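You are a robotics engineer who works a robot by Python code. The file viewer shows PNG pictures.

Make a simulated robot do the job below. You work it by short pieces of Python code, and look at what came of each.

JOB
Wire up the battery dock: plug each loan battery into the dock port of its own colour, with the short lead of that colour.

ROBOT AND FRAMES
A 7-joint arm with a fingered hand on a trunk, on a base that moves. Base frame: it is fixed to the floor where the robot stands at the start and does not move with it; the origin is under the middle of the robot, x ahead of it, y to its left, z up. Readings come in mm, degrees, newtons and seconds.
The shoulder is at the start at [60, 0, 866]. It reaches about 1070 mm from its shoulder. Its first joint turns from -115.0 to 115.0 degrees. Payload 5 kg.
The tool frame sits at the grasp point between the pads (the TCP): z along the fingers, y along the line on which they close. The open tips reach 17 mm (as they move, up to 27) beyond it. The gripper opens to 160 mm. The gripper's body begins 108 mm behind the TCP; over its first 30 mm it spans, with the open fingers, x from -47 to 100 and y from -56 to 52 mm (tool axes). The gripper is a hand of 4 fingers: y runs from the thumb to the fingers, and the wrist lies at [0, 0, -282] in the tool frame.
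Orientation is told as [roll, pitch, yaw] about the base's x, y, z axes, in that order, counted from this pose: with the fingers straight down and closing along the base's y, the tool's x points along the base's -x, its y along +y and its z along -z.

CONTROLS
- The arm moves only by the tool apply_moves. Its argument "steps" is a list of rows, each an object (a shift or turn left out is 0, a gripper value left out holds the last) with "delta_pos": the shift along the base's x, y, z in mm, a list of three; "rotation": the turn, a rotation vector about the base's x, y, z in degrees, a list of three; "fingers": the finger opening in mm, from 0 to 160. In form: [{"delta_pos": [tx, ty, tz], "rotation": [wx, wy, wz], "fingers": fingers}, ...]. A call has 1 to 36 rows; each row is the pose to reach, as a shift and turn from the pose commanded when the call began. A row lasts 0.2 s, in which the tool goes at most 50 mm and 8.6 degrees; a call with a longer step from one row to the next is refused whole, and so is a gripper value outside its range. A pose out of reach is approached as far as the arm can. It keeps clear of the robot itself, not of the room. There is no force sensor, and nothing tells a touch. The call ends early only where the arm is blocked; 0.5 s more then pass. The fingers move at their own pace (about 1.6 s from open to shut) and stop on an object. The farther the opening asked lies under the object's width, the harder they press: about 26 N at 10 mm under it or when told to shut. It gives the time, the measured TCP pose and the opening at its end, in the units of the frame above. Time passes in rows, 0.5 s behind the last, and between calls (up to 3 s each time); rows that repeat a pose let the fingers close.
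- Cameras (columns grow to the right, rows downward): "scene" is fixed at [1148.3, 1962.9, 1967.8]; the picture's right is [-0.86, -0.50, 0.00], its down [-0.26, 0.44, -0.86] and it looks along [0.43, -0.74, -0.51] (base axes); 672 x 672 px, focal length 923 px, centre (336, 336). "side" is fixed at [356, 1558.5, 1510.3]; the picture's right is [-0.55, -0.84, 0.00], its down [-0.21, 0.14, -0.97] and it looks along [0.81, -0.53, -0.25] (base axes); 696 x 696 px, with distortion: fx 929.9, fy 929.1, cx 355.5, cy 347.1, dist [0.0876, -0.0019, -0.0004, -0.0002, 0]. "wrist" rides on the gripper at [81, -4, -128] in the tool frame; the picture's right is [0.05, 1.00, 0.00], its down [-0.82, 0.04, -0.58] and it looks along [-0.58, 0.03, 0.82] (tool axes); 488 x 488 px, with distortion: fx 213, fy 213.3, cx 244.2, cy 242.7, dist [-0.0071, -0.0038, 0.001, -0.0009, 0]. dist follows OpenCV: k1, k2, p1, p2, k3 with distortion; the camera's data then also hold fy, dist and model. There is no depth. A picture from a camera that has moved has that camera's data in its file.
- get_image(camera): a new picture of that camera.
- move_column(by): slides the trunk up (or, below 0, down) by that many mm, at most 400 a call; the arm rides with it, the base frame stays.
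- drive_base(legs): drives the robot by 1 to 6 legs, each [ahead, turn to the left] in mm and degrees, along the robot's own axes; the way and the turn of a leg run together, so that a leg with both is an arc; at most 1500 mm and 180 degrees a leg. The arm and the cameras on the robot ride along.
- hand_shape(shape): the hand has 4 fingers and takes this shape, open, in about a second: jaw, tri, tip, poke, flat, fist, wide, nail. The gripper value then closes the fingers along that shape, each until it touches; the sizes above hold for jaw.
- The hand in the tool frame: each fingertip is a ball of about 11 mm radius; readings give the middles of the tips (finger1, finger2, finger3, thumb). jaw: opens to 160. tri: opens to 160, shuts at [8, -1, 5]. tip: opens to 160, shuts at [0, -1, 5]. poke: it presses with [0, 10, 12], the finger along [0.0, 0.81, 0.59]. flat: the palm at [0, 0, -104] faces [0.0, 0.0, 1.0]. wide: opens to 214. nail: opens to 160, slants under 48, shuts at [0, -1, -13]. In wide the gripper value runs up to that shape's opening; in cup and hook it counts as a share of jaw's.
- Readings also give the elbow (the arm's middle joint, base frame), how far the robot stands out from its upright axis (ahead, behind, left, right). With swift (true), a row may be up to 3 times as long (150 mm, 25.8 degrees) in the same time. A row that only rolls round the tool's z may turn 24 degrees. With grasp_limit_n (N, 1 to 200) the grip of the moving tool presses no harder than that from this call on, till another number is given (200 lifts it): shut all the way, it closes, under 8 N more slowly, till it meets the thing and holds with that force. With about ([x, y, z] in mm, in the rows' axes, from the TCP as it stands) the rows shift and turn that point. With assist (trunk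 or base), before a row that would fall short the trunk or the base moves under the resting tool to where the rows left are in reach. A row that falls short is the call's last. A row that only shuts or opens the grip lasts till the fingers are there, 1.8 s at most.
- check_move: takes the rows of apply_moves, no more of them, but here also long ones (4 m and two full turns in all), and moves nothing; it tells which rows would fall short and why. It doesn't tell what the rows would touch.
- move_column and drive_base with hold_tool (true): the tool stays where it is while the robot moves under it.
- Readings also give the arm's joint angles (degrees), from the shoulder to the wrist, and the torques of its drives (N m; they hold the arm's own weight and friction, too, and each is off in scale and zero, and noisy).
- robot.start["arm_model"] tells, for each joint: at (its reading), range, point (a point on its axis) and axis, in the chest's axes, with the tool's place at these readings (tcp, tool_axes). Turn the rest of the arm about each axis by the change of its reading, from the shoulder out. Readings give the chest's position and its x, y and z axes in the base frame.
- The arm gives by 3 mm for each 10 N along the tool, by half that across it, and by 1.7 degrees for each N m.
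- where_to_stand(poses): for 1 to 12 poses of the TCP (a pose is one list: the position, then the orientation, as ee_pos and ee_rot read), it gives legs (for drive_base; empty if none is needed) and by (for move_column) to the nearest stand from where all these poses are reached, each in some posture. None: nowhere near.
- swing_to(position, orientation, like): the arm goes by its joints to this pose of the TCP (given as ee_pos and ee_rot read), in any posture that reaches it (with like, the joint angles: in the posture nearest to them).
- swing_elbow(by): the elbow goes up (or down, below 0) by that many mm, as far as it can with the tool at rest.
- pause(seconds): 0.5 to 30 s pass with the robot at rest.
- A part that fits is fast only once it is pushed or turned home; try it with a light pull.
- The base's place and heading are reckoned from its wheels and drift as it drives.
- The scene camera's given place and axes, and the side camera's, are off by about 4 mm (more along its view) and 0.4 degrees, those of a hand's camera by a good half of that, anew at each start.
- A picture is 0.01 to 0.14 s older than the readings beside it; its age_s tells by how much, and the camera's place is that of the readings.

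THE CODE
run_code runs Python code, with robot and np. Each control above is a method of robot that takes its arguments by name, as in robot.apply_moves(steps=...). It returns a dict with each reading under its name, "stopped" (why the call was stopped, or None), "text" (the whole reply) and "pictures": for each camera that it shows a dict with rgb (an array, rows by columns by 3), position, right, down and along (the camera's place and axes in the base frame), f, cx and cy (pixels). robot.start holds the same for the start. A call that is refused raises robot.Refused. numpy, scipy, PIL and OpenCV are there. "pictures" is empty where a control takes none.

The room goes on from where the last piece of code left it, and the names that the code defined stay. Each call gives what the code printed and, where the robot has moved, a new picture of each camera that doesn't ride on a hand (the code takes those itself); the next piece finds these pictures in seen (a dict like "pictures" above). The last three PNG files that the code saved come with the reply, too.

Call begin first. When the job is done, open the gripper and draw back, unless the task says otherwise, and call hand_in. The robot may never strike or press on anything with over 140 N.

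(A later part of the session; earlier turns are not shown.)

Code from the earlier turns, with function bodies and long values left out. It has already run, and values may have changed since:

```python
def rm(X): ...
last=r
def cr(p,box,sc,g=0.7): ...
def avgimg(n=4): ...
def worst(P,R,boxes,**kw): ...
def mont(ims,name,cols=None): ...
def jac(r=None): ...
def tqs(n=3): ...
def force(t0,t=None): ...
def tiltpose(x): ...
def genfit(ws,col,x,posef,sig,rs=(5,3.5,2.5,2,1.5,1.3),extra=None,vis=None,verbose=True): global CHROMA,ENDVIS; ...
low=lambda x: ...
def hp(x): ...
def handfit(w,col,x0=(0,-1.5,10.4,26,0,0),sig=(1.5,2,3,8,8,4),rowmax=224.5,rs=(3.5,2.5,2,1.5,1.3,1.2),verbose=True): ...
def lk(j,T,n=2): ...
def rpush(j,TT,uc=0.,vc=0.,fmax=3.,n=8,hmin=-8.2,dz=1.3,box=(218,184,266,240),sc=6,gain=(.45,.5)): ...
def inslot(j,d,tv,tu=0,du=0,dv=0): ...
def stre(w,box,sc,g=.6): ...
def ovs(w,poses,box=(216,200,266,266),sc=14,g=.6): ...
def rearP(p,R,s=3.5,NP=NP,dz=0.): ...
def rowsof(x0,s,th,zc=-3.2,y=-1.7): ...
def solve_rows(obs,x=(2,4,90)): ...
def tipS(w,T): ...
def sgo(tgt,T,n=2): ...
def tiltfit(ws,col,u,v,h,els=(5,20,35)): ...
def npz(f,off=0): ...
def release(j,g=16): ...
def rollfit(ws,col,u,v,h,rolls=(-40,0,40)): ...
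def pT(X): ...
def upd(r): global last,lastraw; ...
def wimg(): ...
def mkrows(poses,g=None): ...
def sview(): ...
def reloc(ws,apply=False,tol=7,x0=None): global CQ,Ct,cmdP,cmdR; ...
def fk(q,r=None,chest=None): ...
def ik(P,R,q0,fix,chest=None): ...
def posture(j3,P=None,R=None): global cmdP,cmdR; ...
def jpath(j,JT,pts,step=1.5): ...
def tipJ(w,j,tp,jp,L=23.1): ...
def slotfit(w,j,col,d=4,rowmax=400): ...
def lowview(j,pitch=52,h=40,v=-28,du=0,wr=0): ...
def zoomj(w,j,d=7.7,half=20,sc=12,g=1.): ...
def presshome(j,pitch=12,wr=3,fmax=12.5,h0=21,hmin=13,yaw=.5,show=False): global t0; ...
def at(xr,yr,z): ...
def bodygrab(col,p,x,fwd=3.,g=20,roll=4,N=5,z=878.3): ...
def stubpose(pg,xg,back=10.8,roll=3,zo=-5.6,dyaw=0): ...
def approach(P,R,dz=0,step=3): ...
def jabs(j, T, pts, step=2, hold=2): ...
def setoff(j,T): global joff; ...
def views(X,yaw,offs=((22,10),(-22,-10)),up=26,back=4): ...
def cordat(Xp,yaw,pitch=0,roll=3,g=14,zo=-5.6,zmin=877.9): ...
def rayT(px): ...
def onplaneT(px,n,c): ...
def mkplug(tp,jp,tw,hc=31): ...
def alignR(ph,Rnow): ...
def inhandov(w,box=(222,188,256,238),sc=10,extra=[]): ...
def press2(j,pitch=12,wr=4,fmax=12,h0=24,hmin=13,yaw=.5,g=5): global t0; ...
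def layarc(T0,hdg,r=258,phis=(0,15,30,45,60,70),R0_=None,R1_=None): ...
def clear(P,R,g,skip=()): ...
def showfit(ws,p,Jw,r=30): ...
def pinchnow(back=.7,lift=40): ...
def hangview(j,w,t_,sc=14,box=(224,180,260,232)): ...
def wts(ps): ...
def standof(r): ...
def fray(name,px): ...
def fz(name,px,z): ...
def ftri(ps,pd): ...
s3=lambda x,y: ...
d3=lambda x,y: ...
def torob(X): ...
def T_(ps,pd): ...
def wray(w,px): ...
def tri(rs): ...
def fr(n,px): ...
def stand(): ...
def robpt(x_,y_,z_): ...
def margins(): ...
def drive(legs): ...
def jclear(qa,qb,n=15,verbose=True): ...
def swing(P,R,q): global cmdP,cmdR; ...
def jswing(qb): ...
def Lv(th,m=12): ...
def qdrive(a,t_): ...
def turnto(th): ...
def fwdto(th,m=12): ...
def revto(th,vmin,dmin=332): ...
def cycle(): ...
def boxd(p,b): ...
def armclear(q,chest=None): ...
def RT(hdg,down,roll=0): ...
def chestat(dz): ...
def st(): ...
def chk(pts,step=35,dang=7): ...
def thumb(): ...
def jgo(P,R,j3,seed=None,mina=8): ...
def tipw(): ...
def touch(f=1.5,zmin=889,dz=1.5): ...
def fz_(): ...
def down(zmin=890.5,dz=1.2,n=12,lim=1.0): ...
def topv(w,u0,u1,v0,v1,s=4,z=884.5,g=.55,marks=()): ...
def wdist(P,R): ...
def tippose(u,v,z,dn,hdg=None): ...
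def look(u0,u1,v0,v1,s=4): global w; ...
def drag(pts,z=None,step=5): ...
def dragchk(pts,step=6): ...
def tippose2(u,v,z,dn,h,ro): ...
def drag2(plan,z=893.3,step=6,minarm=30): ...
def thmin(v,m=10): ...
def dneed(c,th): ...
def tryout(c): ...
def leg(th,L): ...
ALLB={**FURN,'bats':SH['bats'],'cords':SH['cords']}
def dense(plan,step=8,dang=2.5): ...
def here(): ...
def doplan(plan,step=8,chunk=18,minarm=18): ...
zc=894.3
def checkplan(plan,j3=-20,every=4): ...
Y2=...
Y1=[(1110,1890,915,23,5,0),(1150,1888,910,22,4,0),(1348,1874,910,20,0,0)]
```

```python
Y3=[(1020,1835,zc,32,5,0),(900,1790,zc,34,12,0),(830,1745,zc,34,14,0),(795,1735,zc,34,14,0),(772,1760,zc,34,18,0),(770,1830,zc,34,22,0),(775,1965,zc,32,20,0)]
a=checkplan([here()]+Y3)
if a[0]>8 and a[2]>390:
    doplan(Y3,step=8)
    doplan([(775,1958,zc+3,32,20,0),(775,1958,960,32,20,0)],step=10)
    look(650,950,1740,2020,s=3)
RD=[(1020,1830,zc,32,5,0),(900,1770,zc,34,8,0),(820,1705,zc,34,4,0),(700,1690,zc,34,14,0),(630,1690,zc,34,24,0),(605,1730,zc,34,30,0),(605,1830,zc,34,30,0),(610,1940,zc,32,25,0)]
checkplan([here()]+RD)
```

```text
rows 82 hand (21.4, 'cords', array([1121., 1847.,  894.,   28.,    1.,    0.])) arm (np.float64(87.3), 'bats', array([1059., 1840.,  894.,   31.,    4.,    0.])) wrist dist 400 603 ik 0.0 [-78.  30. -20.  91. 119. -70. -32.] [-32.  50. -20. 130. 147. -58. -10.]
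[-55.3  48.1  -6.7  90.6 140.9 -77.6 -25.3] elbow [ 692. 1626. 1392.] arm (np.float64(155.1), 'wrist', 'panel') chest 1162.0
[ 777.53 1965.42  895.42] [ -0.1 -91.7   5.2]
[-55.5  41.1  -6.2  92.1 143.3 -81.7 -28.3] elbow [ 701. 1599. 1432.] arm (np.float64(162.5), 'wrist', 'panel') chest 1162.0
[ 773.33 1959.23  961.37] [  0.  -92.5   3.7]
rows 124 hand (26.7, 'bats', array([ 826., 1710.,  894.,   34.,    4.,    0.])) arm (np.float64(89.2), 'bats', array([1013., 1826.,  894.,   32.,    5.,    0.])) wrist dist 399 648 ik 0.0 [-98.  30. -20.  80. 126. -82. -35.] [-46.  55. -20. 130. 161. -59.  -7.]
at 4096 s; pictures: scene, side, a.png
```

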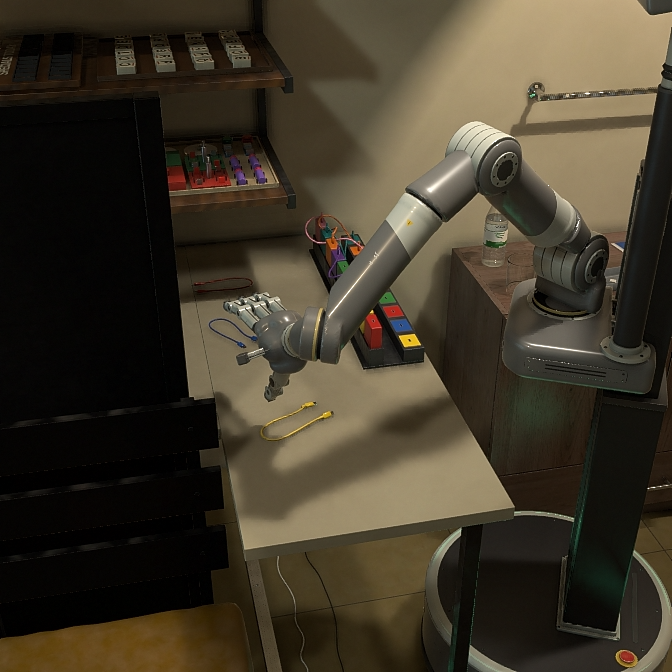

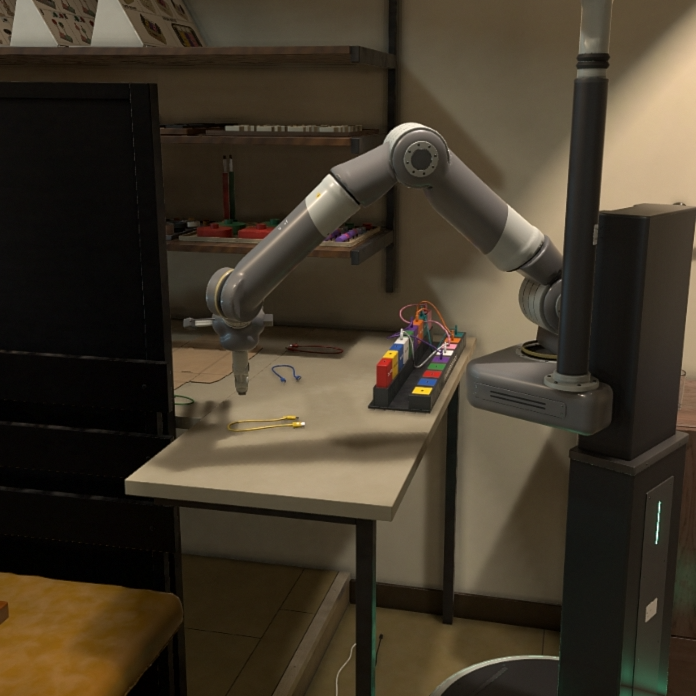

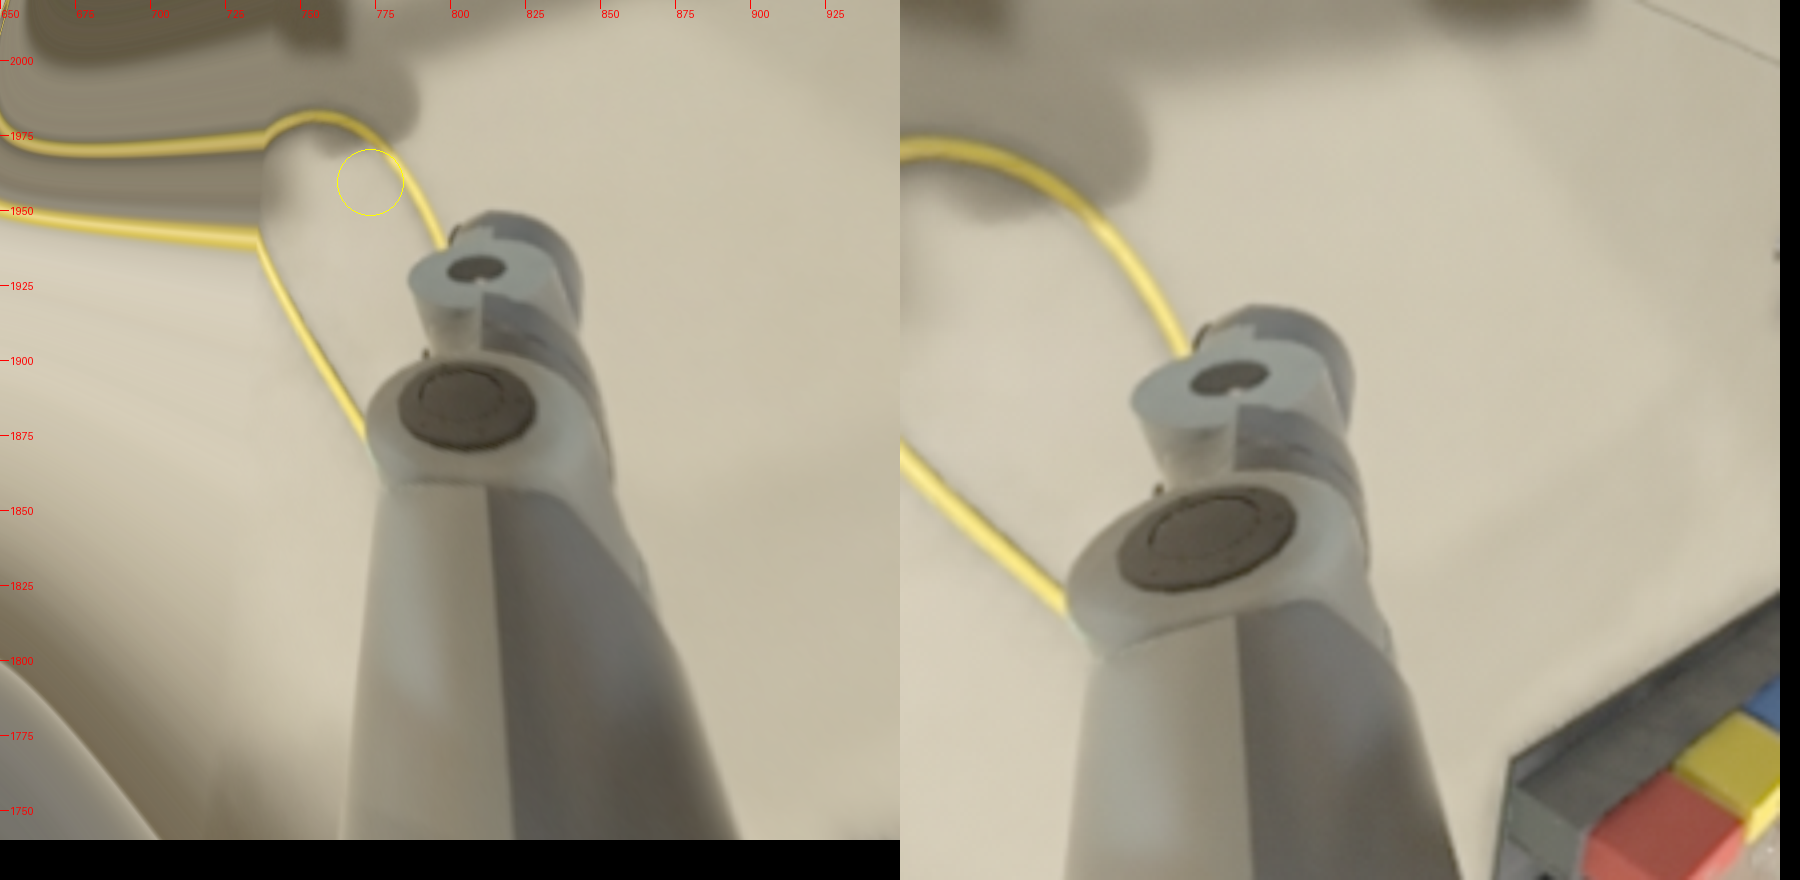

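```python
R1_=[(950,1900,950,30,10,0),(1100,1900,915,23,5,0),(1150,1905,909,22,4,0),(1386,1944,909,19,0,0)]
R2_=[(1386,1944,zc,19,0,0),(1380,1918,zc,19,0,0),(1360,1890,zc,20,0,0),(1300,1865,zc,21,0,0),(1160,1852,zc,27,0,0)]
a=checkplan([here()]+R1_+R2_)
if a[0]>6 and a[1]>12:
    doplan(R1_,step=20);w0=avgimg(2);t_=rm(tipw());i0=topv(w0,1320,1460,1880,2020,s=4,marks=[(t_[0],t_[1],11,'yellow')])
    doplan([(1386,1944,899,19,0,0)],step=4);doplan(R2_[:1],step=1.5);doplan(R2_[1:],step=6)
    w=avgimg(2);t_=rm(tipw());mont([i0,topv(w,1100,1450,1800,2070,s=2.6,marks=[(t_[0],t_[1],11,'yellow')])],'a.png')
```

```text
rows 119 hand (5.9, 'cords', array([1238., 1859.,  894.,   24.,    0.,    0.])) arm (np.float64(35.1), 'cords', array([1300., 1865.,  894.,   21.,    0.,    0.])) wrist dist 521 678 ik 0.0 [-65.  36. -20.  72. 107. -74. -39.] [-11.  62. -20. 108. 148. -53. -20.]
at 4096 s; pictures: none, as the robot has not moved
```

```python
doplan(R1_,step=20);w0=avgimg(2);t_=rm(tipw());i0=topv(w0,1320,1460,1880,2020,s=4,marks=[(t_[0],t_[1],11,'yellow')])
doplan([(1386,1944,899,19,0,0)],step=4);doplan(R2_[:1],step=1.5);doplan(R2_[1:],step=6)
w=avgimg(2);t_=rm(tipw());mont([i0,topv(w,1100,1450,1800,2070,s=2.6,marks=[(t_[0],t_[1],11,'yellow')])],'a.png')
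```

```text
[-12.1  62.4 -21.5  70.9 117.9 -53.8 -39.9] elbow [ 941. 1688. 1313.] arm (np.float64(41.6), 'wrist', 'shelf') chest 1163.3
[1384.37 1944.97  908.7 ] [  0.  -92.5   3.7]
[-12.1  63.4 -21.6  70.6 117.4 -53.6 -39. ] elbow [ 941. 1691. 1304.] arm (np.float64(50.2), 'wrist', 'shelf') chest 1163.3
[1385.81 1946.34  899.75] [  0.  -92.5   3.7]
[-12.2  63.8 -21.7  70.6 117.3 -53.5 -38.5] elbow [ 942. 1694. 1302.] arm (np.float64(54.4), 'wrist', 'shelf') chest 1163.4
[1386.29 1944.44  894.61] [ -0.3 -92.7   5.1]
[-32.1  44.3 -21.8 107.6 119.4 -56.9 -21.5] elbow [ 824. 1642. 1416.] arm (np.float64(101.3), 'wrist', 'bats') chest 1163.8
[1161.88 1853.58  894.92] [ -0.1 -92.    3.5]
at 4116 s; pictures: scene, side, a.png
```

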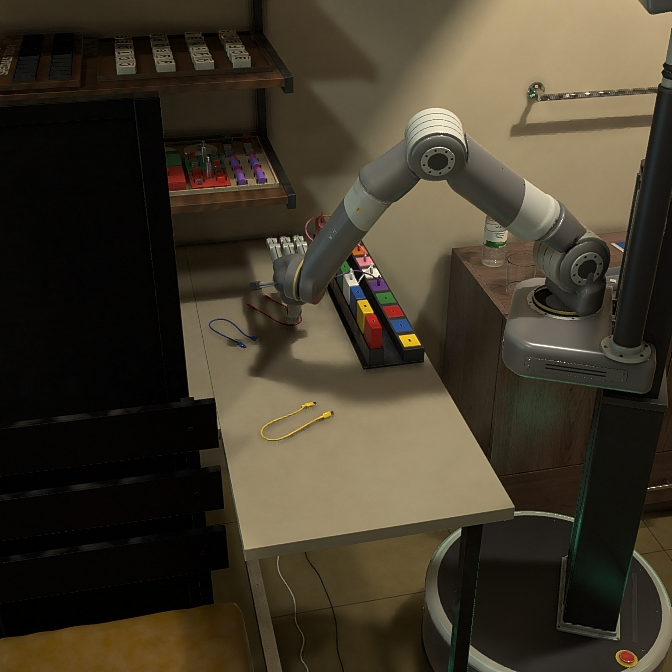

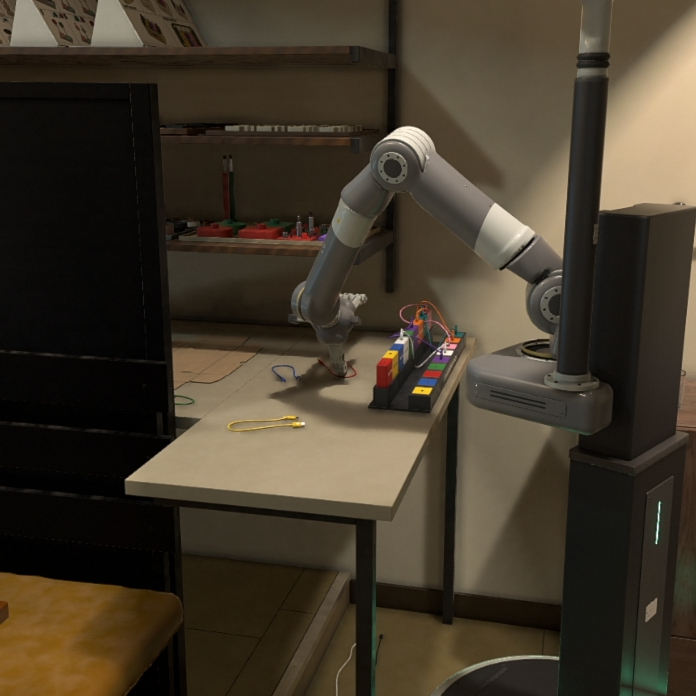

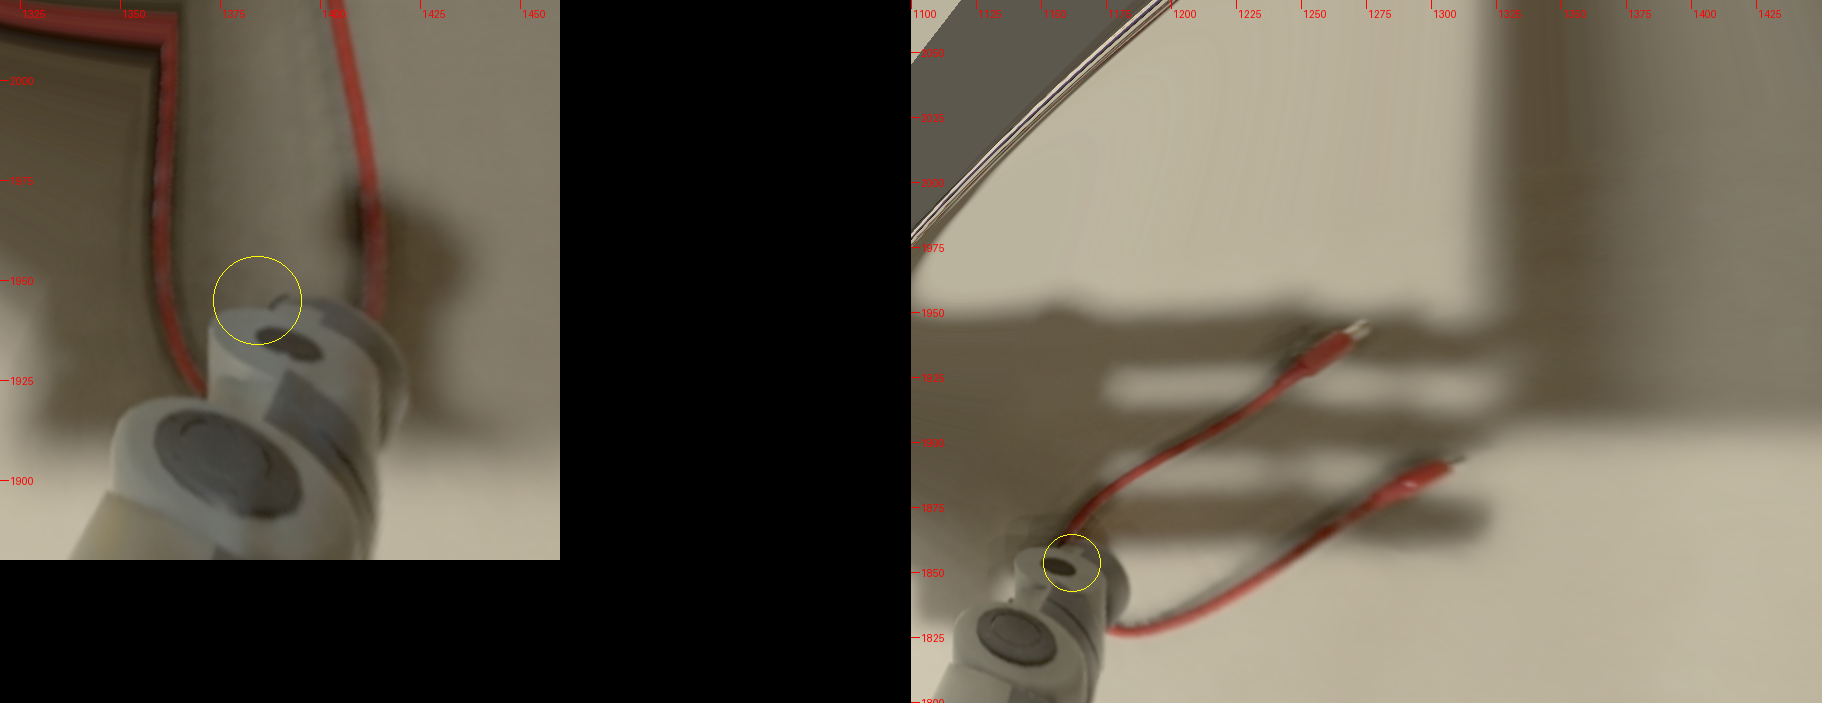

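```python
doplan(RD,step=8)
doplan([(610,1933,zc+3,32,25,0),(610,1925,950,32,25,0)],step=10)
C1=[(800,1900,950,30,30,0),(1000,1960,935,25,50,0),(1120,2030,912,22,60,0),(1213,2085,910,20,65,0)]
a=checkplan([here()]+C1)
if a[0]>6 and a[1]>12:
    doplan(C1,step=25)
    w=avgimg(2);t_=rm(tipw());mont([topv(w,1020,1450,2040,2400,s=2.2,marks=[(t_[0],t_[1],11,'yellow')]),cr(w['rgb'],(0,0,488,488),1.7,.7)],'a.png')
```

```text
[-65.9  53.3  -1.5  79.3 150.1 -91.4 -20.9] elbow [ 623. 1605. 1363.] arm (np.float64(284.6), 'wrist', 'panel') chest 1162.4
[ 610.4  1941.62  896.19] [  0.3 -91.4   3.6]
[-66.6  46.6  -1.1  83.2 151.9 -94.5 -21.5] elbow [ 638. 1585. 1401.] arm (np.float64(295.8), 'wrist', 'panel') chest 1162.4
[ 611.3  1924.97  950.19] [ -0.1 -92.7   3.5]
rows 83 hand (26.8, 'shelf1', array([1173., 2061.,  911.,   21.,   63.,    0.])) arm (np.float64(43.8), 'cords', array([1213., 2085.,  910.,   20.,   65.,    0.])) wrist dist 446 630 ik 0.0 [-79.  31. -20.  85.  -2. -84. -31.] [-14.  52. -20. 122. 159. -39.  34.]
[ -2.1  50.4  -4.2  91.7   2.7 -37.7  17.8] elbow [ 970. 1638. 1381.] arm (np.float64(44.6), 'wrist', 'cords') chest 1164.9
[1213.49 2084.17  909.86] [ -0.1 -92.7   3.5]
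at 4150 s; pictures: scene, side, a.png
```

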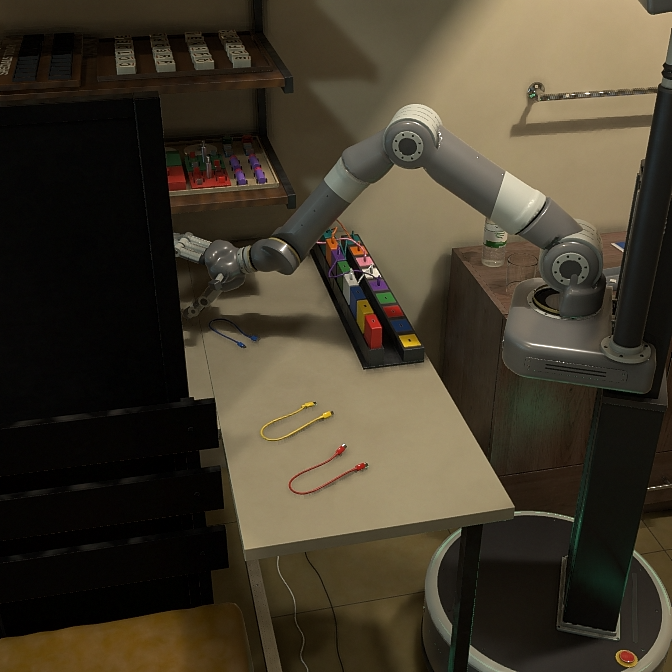

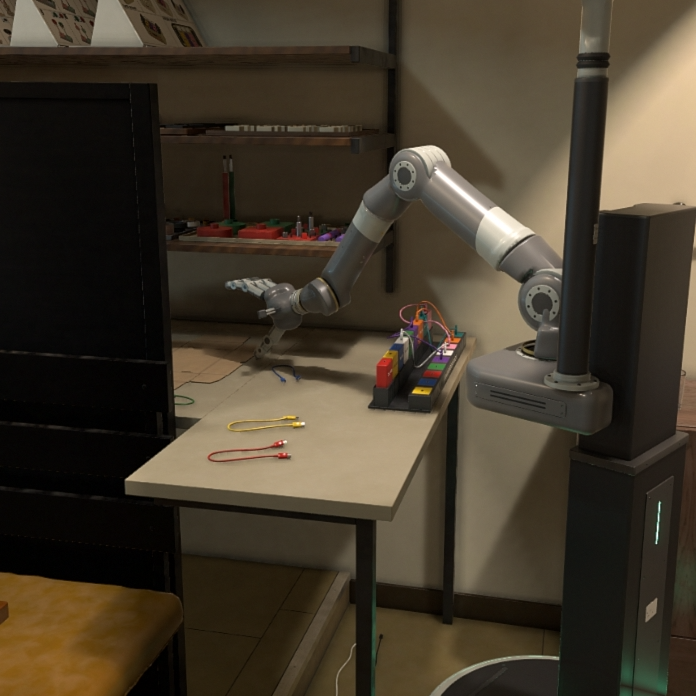

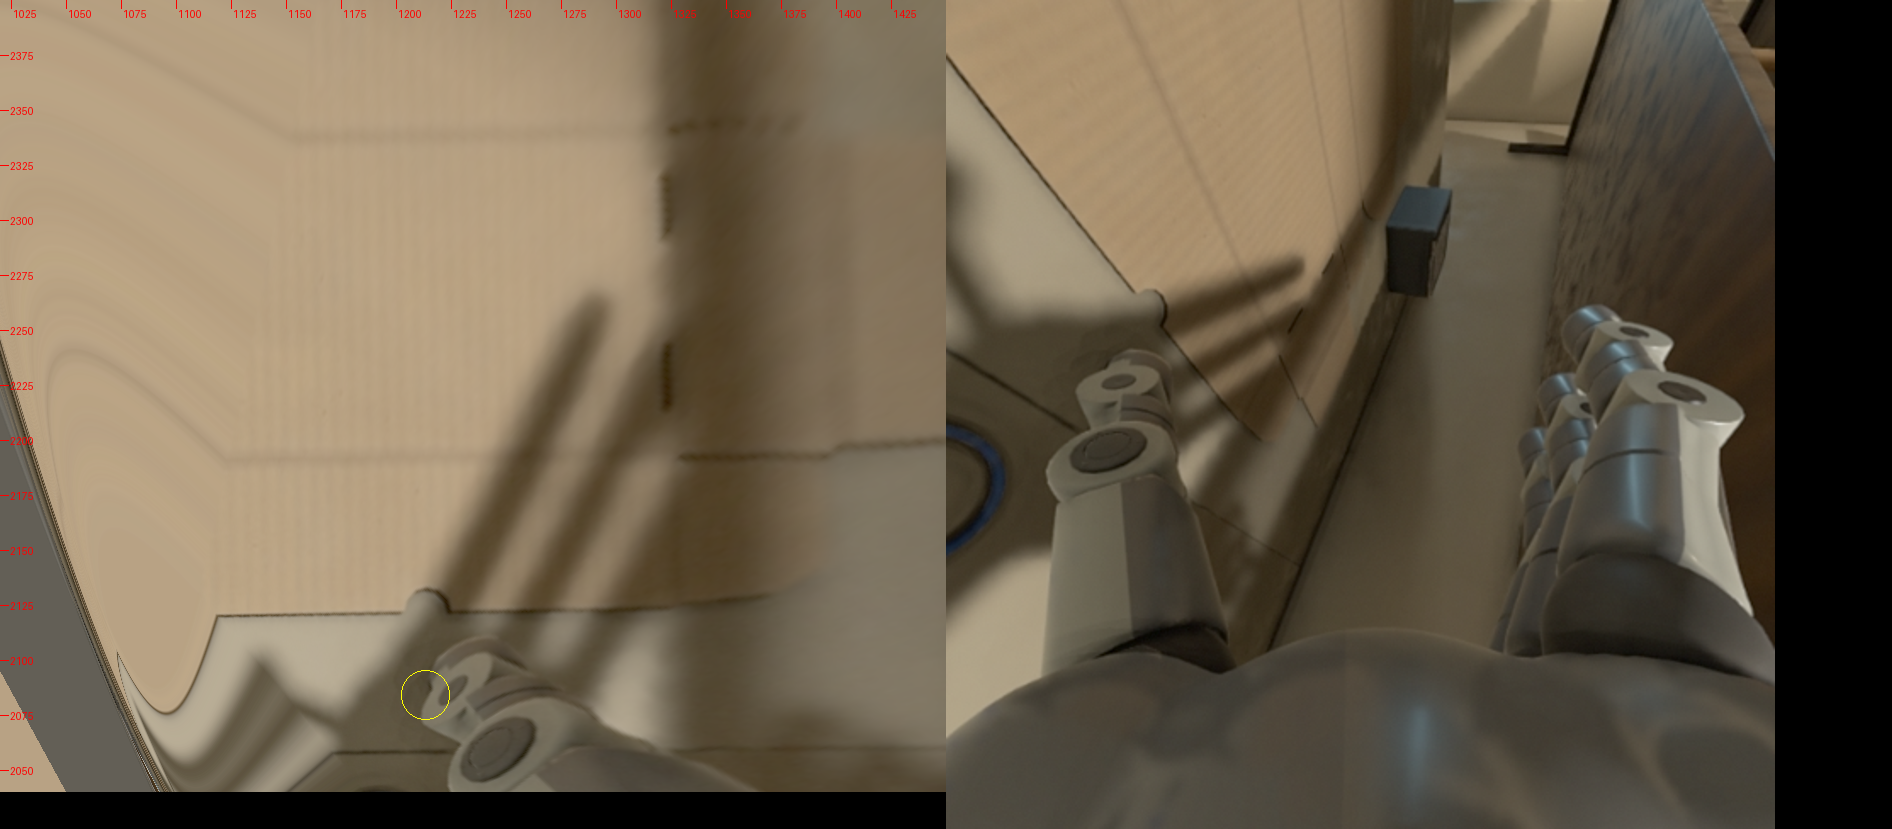

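```python
doplan([(1213,2095,899,20,65,0)],step=5);doplan([(1213,2095,893.8,20,65,0)],step=1.5)
doplan([(1213,2143,893.8,20,66,0)],step=3)
w=avgimg(2);t_=rm(tipw())
s0=robot.start['pictures']['side']['rgb'];s1=robot.get_image(camera='side')['pictures']['side']['rgb']
mont([topv(w,1100,1450,2090,2400,s=2.2,marks=[(t_[0],t_[1],11,'yellow')]),np.vstack([cr(s0,(165,335,295,395),7,.6),cr(s1,(165,335,295,395),7,.6)])],'a.png')
```

```text
[ -2.7  52.6  -4.3  89.3   3.4 -37.3  17.4] elbow [ 972. 1647. 1368.] arm (np.float64(51.4), 'wrist', 'cords') chest 1164.9
[1214.01 2095.94  899.76] [ -0.1 -92.7   3.5]
[ -2.6  53.1  -4.3  89.1   3.6 -37.6  17.3] elbow [ 972. 1647. 1365.] arm (np.float64(49.1), 'fore', 'cords') chest 1164.9
[1214.5  2096.15  896.2 ] [ -0.7 -91.6   4.5]
[ -3.7  57.9  -4.   78.5   1.6 -30.8  16.1] elbow [ 973. 1663. 1338.] arm (np.float64(76.6), 'wrist', 'shelf') chest 1164.9
[1214.39 2144.03  895.54] [ -0.5 -92.8   4.3]
at 4156 s; pictures: scene, side, a.png
```

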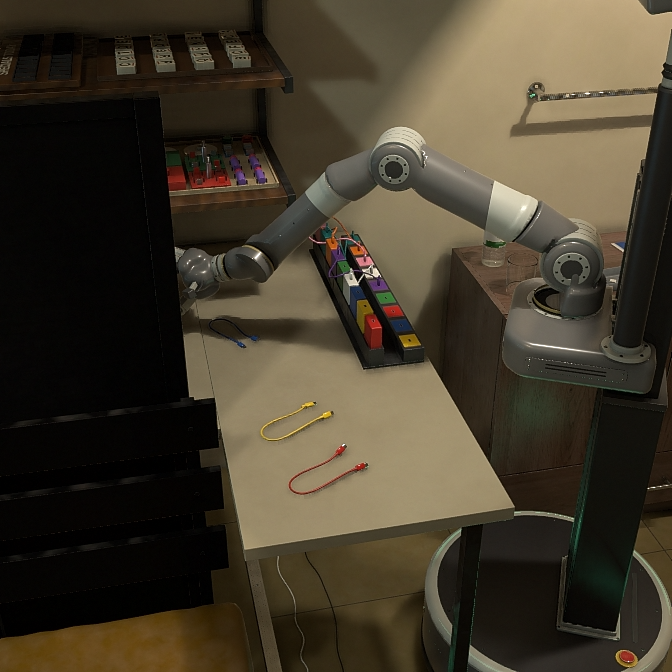

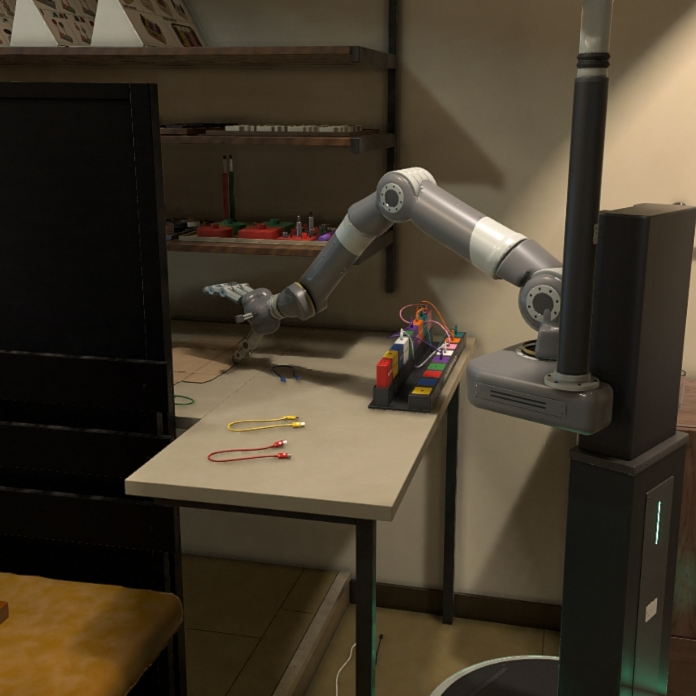

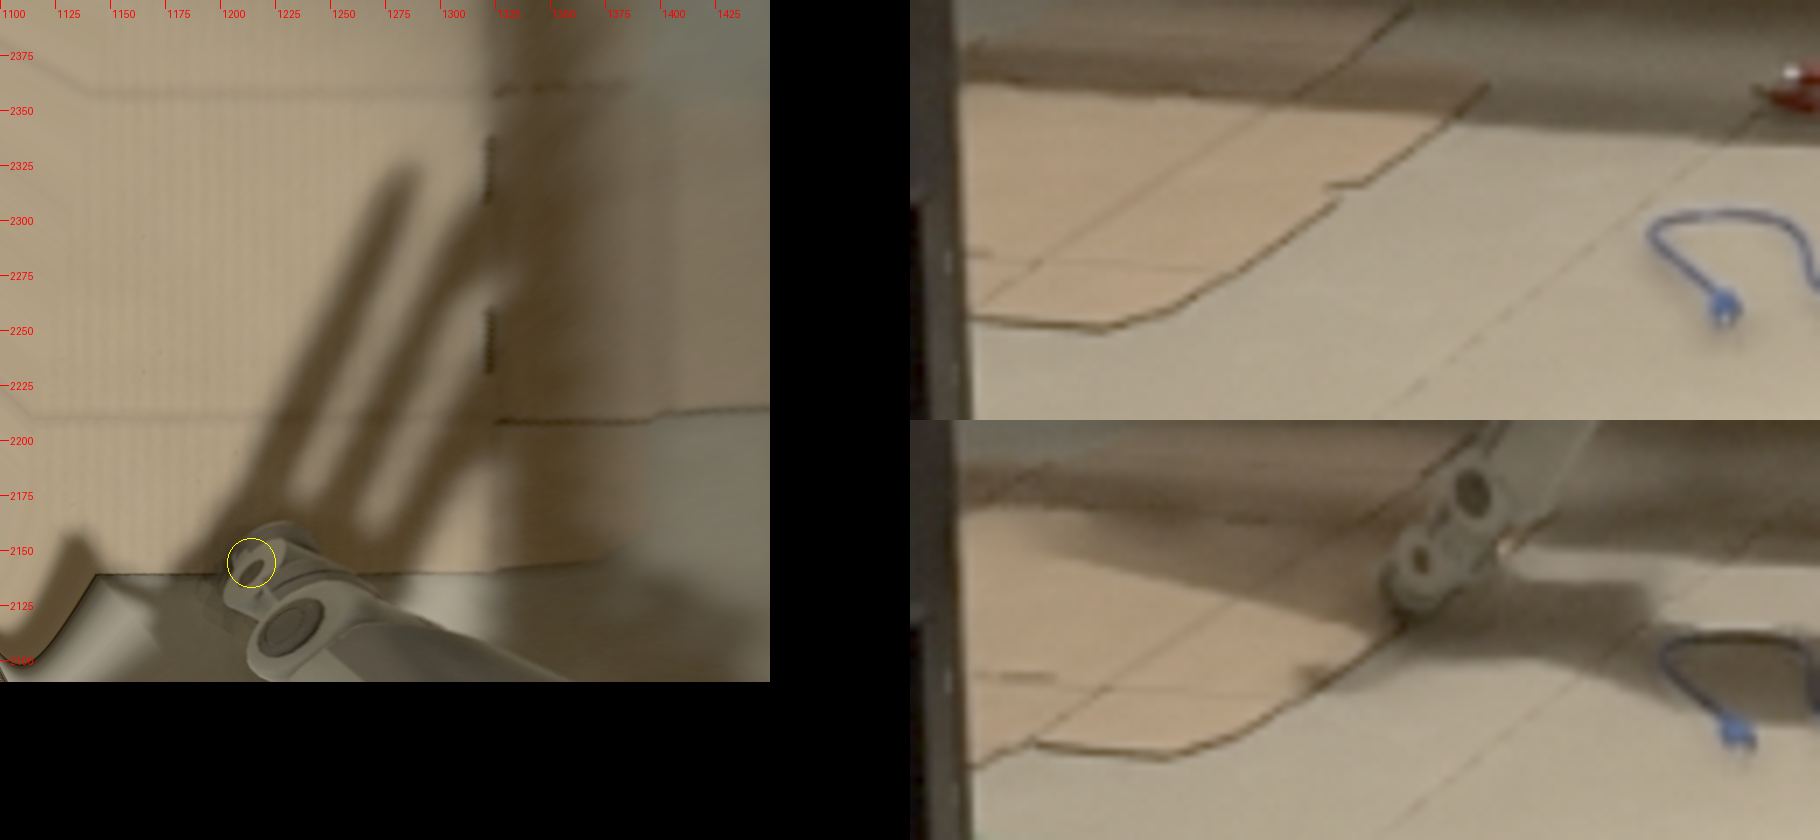

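```python
doplan([(1213,2167,893.8,20,66,0)],step=3)
doplan([(1213,2150,895,20,66,0),(1200,2130,912,20,66,0),(1050,2090,930,24,75,0)],step=15)
s1=robot.get_image(camera='side')['pictures']['side']['rgb']
w=avgimg(2);t_=rm(tipw())
mont([topv(w,1000,1400,2090,2450,s=2.2,marks=[(t_[0],t_[1],11,'yellow')]),np.vstack([cr(s0,(165,335,295,395),7,.6),cr(s1,(165,335,295,395),7,.6)])],'a.png')
```

```text
[ -4.8  60.6  -4.5  72.8   1.7 -27.1  15.1] elbow [ 974. 1674. 1321.] arm (np.float64(77.6), 'wrist', 'shelf') chest 1164.9
[1214.48 2168.31  895.74] [ -0.5 -92.8   4.3]
[-11.8  42.2  -1.8 101.9   5.1 -35.4  13. ] elbow [ 909. 1625. 1424.] arm (np.float64(133.4), 'wrist', 'cords') chest 1164.9
[1051.53 2090.46  929.71] [ -0.5 -92.8   4.3]
at 4161 s; pictures: scene, side, a.png
```

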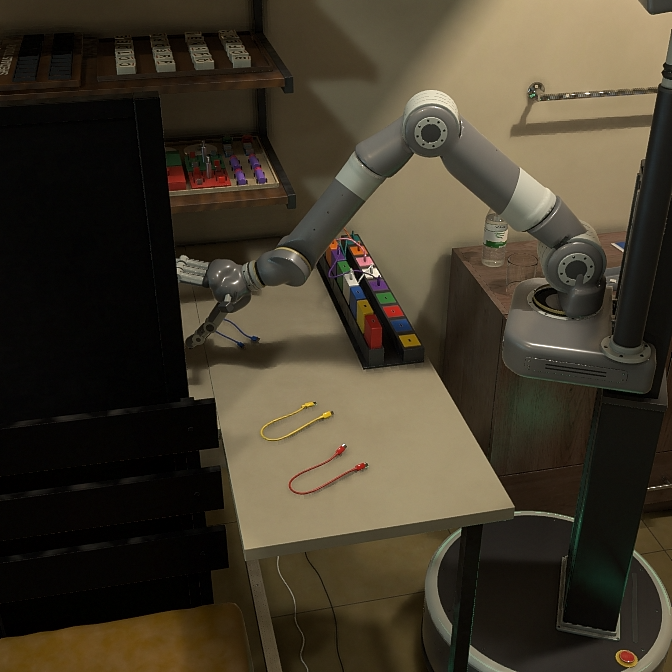

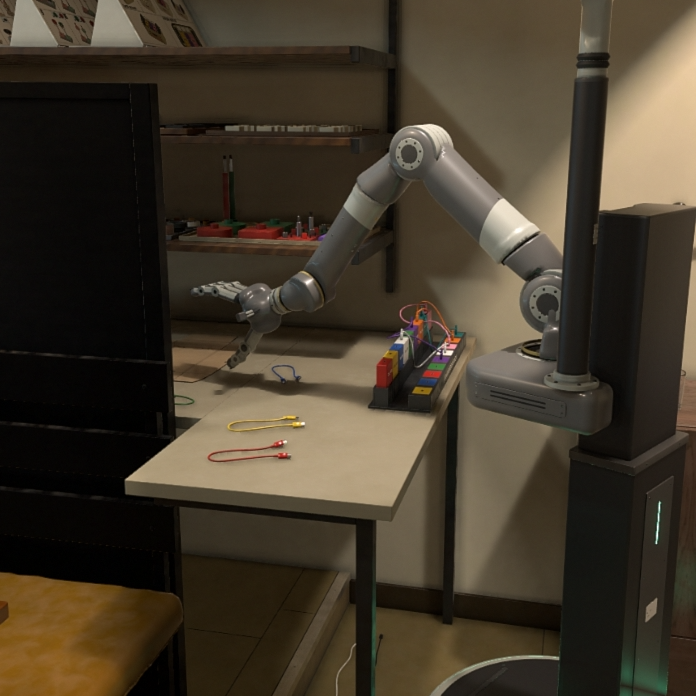

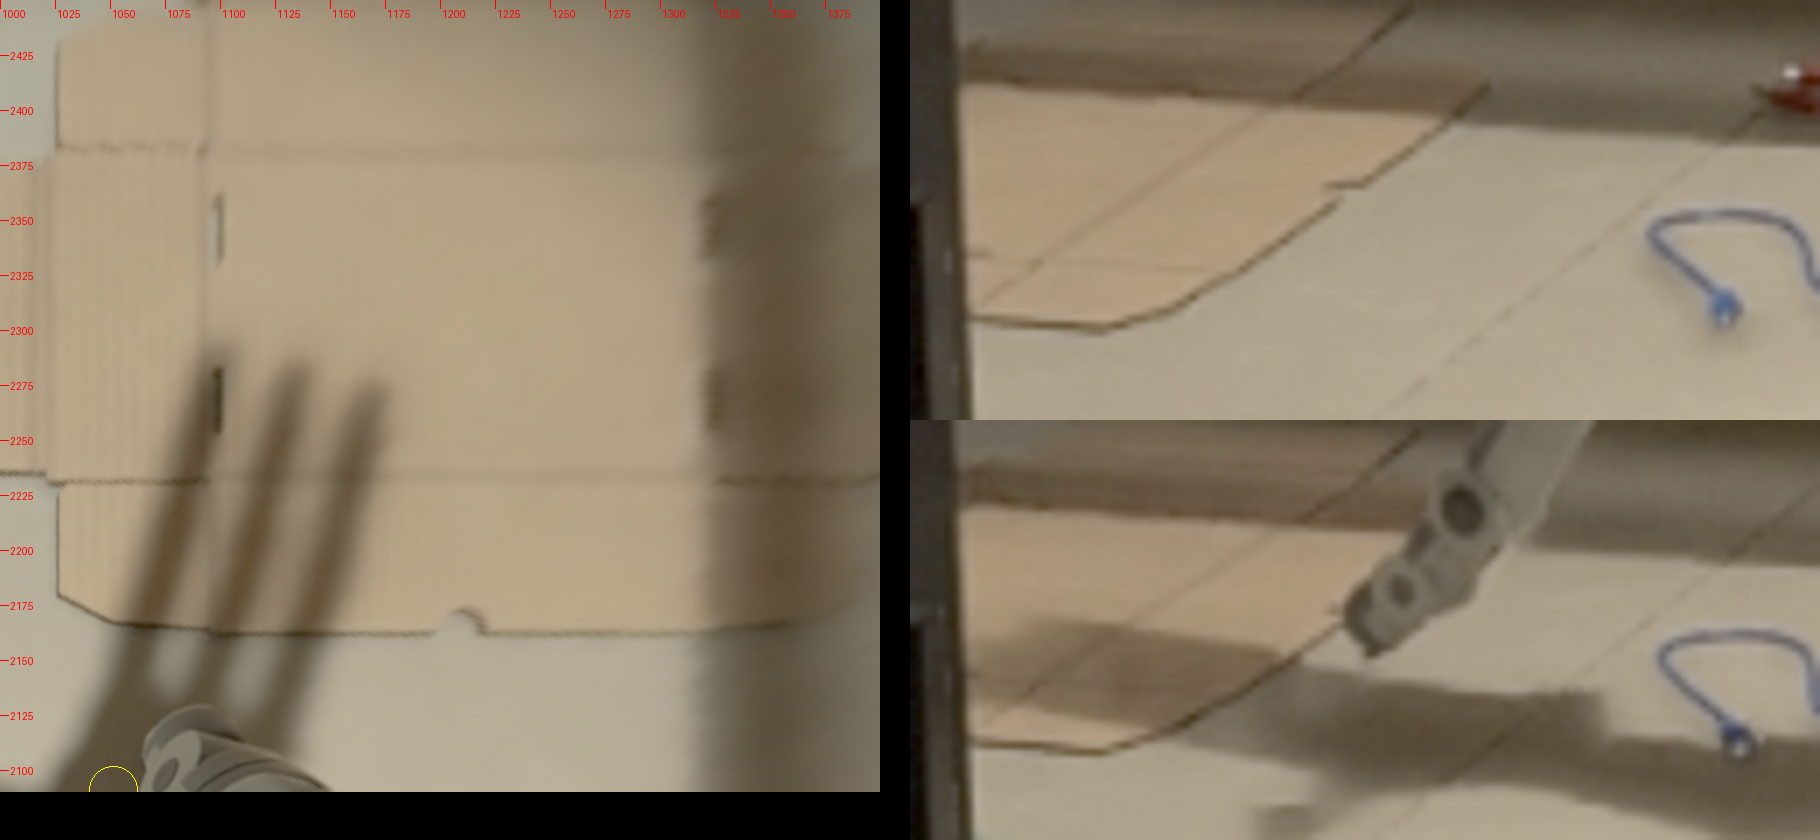

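```python
G1=[(950,2120,925,28,70,20),(886,2140,912,30,65,25)]
piv=np.array([918,1868.])
G2=[(886,2140,zc,30,65,25),(888,2100,zc,30,62,25),(900,2000,zc,32,40,15),(912,1880,zc,34,12,0),(918,1742,zc,34,0,0)]
G3=[(piv[0]+130*np.cos(np.radians(a)),piv[1]+130*np.sin(np.radians(a)),zc,32,0,0) for a in range(-75,71,15)]
checkplan([here()]+G1+G2,j3=-5,every=3);checkplan([G2[-1]]+G3,j3=-10,every=2)
doplan(G1,step=15)
look(830,1010,2080,2300,s=4)
```

```text
rows 79 hand (-8.9, 'panel', array([ 886., 2140.,  900.,   30.,   65.,   25.])) arm (np.float64(77.6), 'panel', array([ 886., 2140.,  900.,   30.,   65.,   25.])) wrist dist 409 592 ik 0.0 [-46.  30.  -5.  93.   5. -73. -18.] [-15.  48.  -5. 129. 138. -28.  17.]
rows 50 hand (-1.6, 'bats', array([ 999., 1768.,  894.,   32.,    0.,    0.])) arm (np.float64(67.7), 'panel', array([ 983., 1981.,  894.,   32.,    0.,    0.])) wrist dist 405 637 ik 0.0 [-50.  30. -10.  83. 127. -78. -29.] [-33.  52. -10. 129. 145. -66.  -5.]
Traceback (most recent call last):
  File "code651", line 6, in <module>
    doplan(G1,step=15)
    ~~~~~~^^^^^^^^^^^^
  File "code641", line 20, in doplan
    run(D[i:i+chunk]);ac=armclear(np.array(last['joint angles']))
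    ~~~^^^^^^^^^^^^^^
RuntimeError: too close to panel 2.9 [88, -4, -137] at [ 949.06 2155.21  990.59]
at 4161 s; pictures: none, as the robot has not moved
```

```python
G1=[(990,2110,930,32,92,28),(887,2140,912,40,96,32)]
G2=[(887,2140,zc+.5,40,96,32),(889,2095,zc+.5,40,94,32),(898,2020,zc+.5,42,75,28),(908,1930,zc,38,35,12),(914,1850,zc,34,8,0),(918,1742,zc,34,0,0)]
G3=[(piv[0]+128*np.cos(np.radians(a)),piv[1]+128*np.sin(np.radians(a)),zc,30,4,0) for a in range(-75,71,15)]
a=checkplan([here()]+G1+G2,j3=-5,every=3);b=checkplan([G2[-1]]+G3,j3=-10,every=2)
if a[0]>8:
    doplan(G1,step=15)
    look(830,1010,2080,2300,s=4)
```

```text
rows 91 hand (16.5, 'bats', array([ 918., 1742.,  894.,   34.,    0.,    0.])) arm (np.float64(115.9), 'panel', array([ 887., 2140.,  912.,   40.,   96.,   32.])) wrist dist 409 643 ik 0.0 [-46.  30.  -5.  81. -83. -73. -15.] [-11.  51.  -5. 129. 138. -15. 116.]
rows 50 hand (-3.0, 'bats', array([ 998., 1769.,  894.,   30.,    4.,    0.])) arm (np.float64(66.4), 'bats', array([1017., 1788.,  894.,   30.,    4.,    0.])) wrist dist 395 622 ik 0.0 [-50.  30. -10.  87. 122. -76. -28.] [-34.  51. -10. 131. 140. -66.  -3.]
[  0.   52.8  25.6  81.  -28.    2.2  32.8] elbow [ 968. 1645. 1370.] arm (np.float64(116.4), 'wrist', 'panel') chest 1164.9
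[ 887.84 2141.84  911.84] [ -0.5 -92.8   4.3]
at 4166 s; pictures: scene, side, a.png
```

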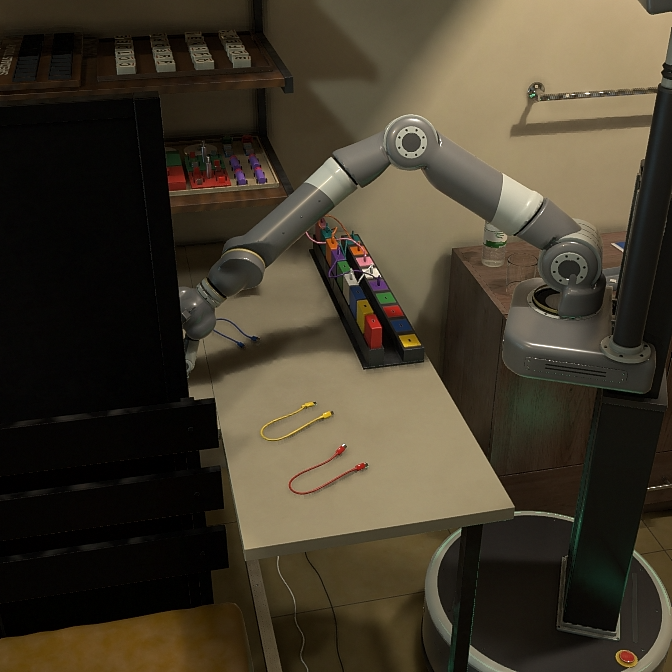

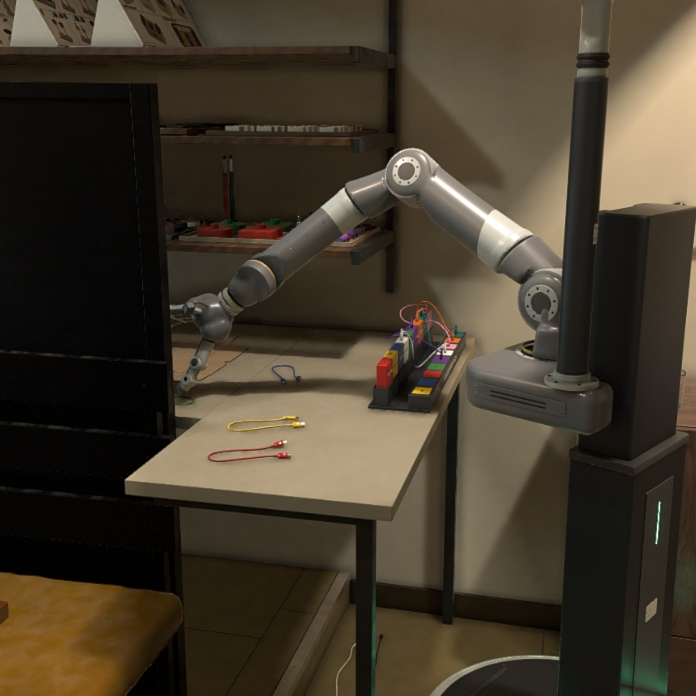

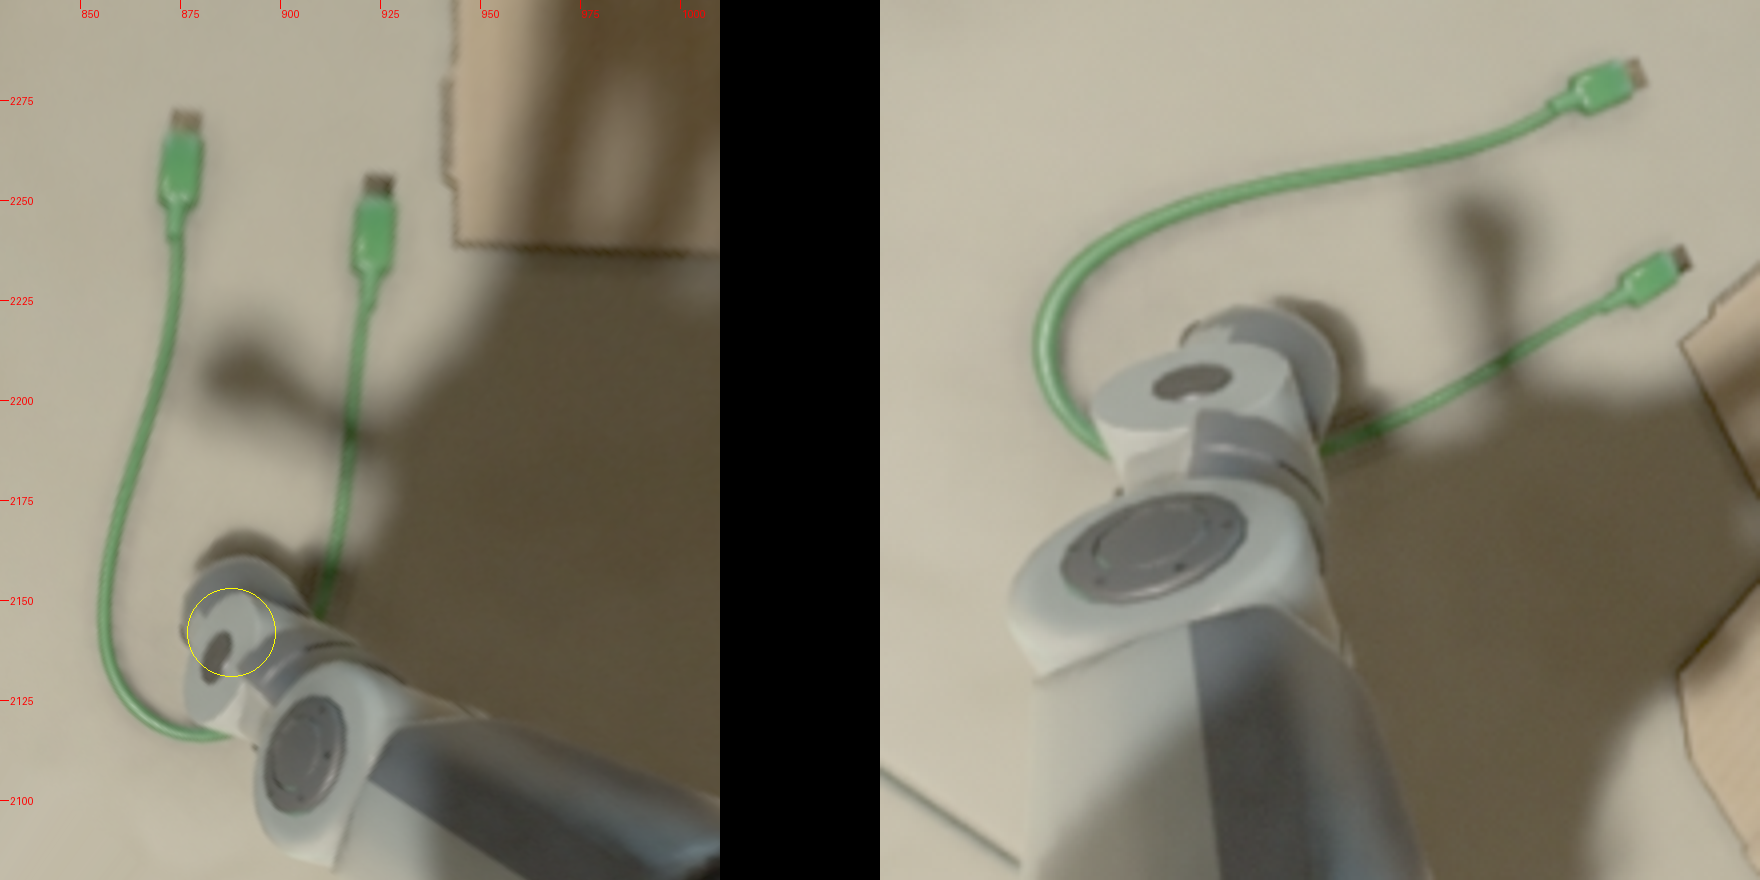

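```python
doplan([(886,2140,900,32,94,32)],step=4);doplan([(886,2140,zc+.3,32,94,32)],step=1.5)
G2=[(889,2095,zc+.3,32,92,32),(898,2020,zc+.3,32,72,26),(908,1930,zc,34,35,10)]
G2b=[(914,1850,zc,34,8,-8),(918,1748,zc,34,0,-15)]
piv=np.array([918,1874.])
G3=[(piv[0]+126*np.cos(np.radians(a)),piv[1]+126*np.sin(np.radians(a)),zc,32,0,-15) for a in range(-75,71,15)]
a=checkplan([here()]+G2+G2b+G3,j3=0,every=3)
doplan(G2,step=7)
look(830,1050,1900,2120,s=4)
```

```text
[ -5.2  50.5  15.6  89.  -21.6 -17.6  43.2] elbow [ 941. 1647. 1380.] arm (np.float64(127.3), 'wrist', 'panel') chest 1163.3
[ 887.24 2142.19  898.9 ] [ -0.5 -92.8   4.3]
[ -5.5  50.7  15.4  89.  -21.2 -17.9  43. ] elbow [ 942. 1649. 1379.] arm (np.float64(125.7), 'wrist', 'panel') chest 1163.4
[ 887.13 2142.78  897.77] [  0.1 -90.6   4.3]
rows 109 hand (15.6, 'bats', array([ 931., 1750.,  894.,   33.,    0.,  -15.])) arm (np.float64(41.1), 'panel', array([ 981., 1983.,  894.,   32.,    0.,  -15.])) wrist dist 439 664 ik 0.0 [-40.  32.  -0.  76. -31. -86. -42.] [-16.  55.   0. 123. 142. -24.  66.]
[-56.9  37.3 -25.  117.4 103.2 -41.1 -13.3] elbow [ 718. 1583. 1448.] arm (np.float64(150.9), 'wrist', 'bats') chest 1164.1
[ 906.37 1932.42  895.56] [  0.6 -93.    3.6]
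at 4176 s; pictures: scene, side, a.png
```

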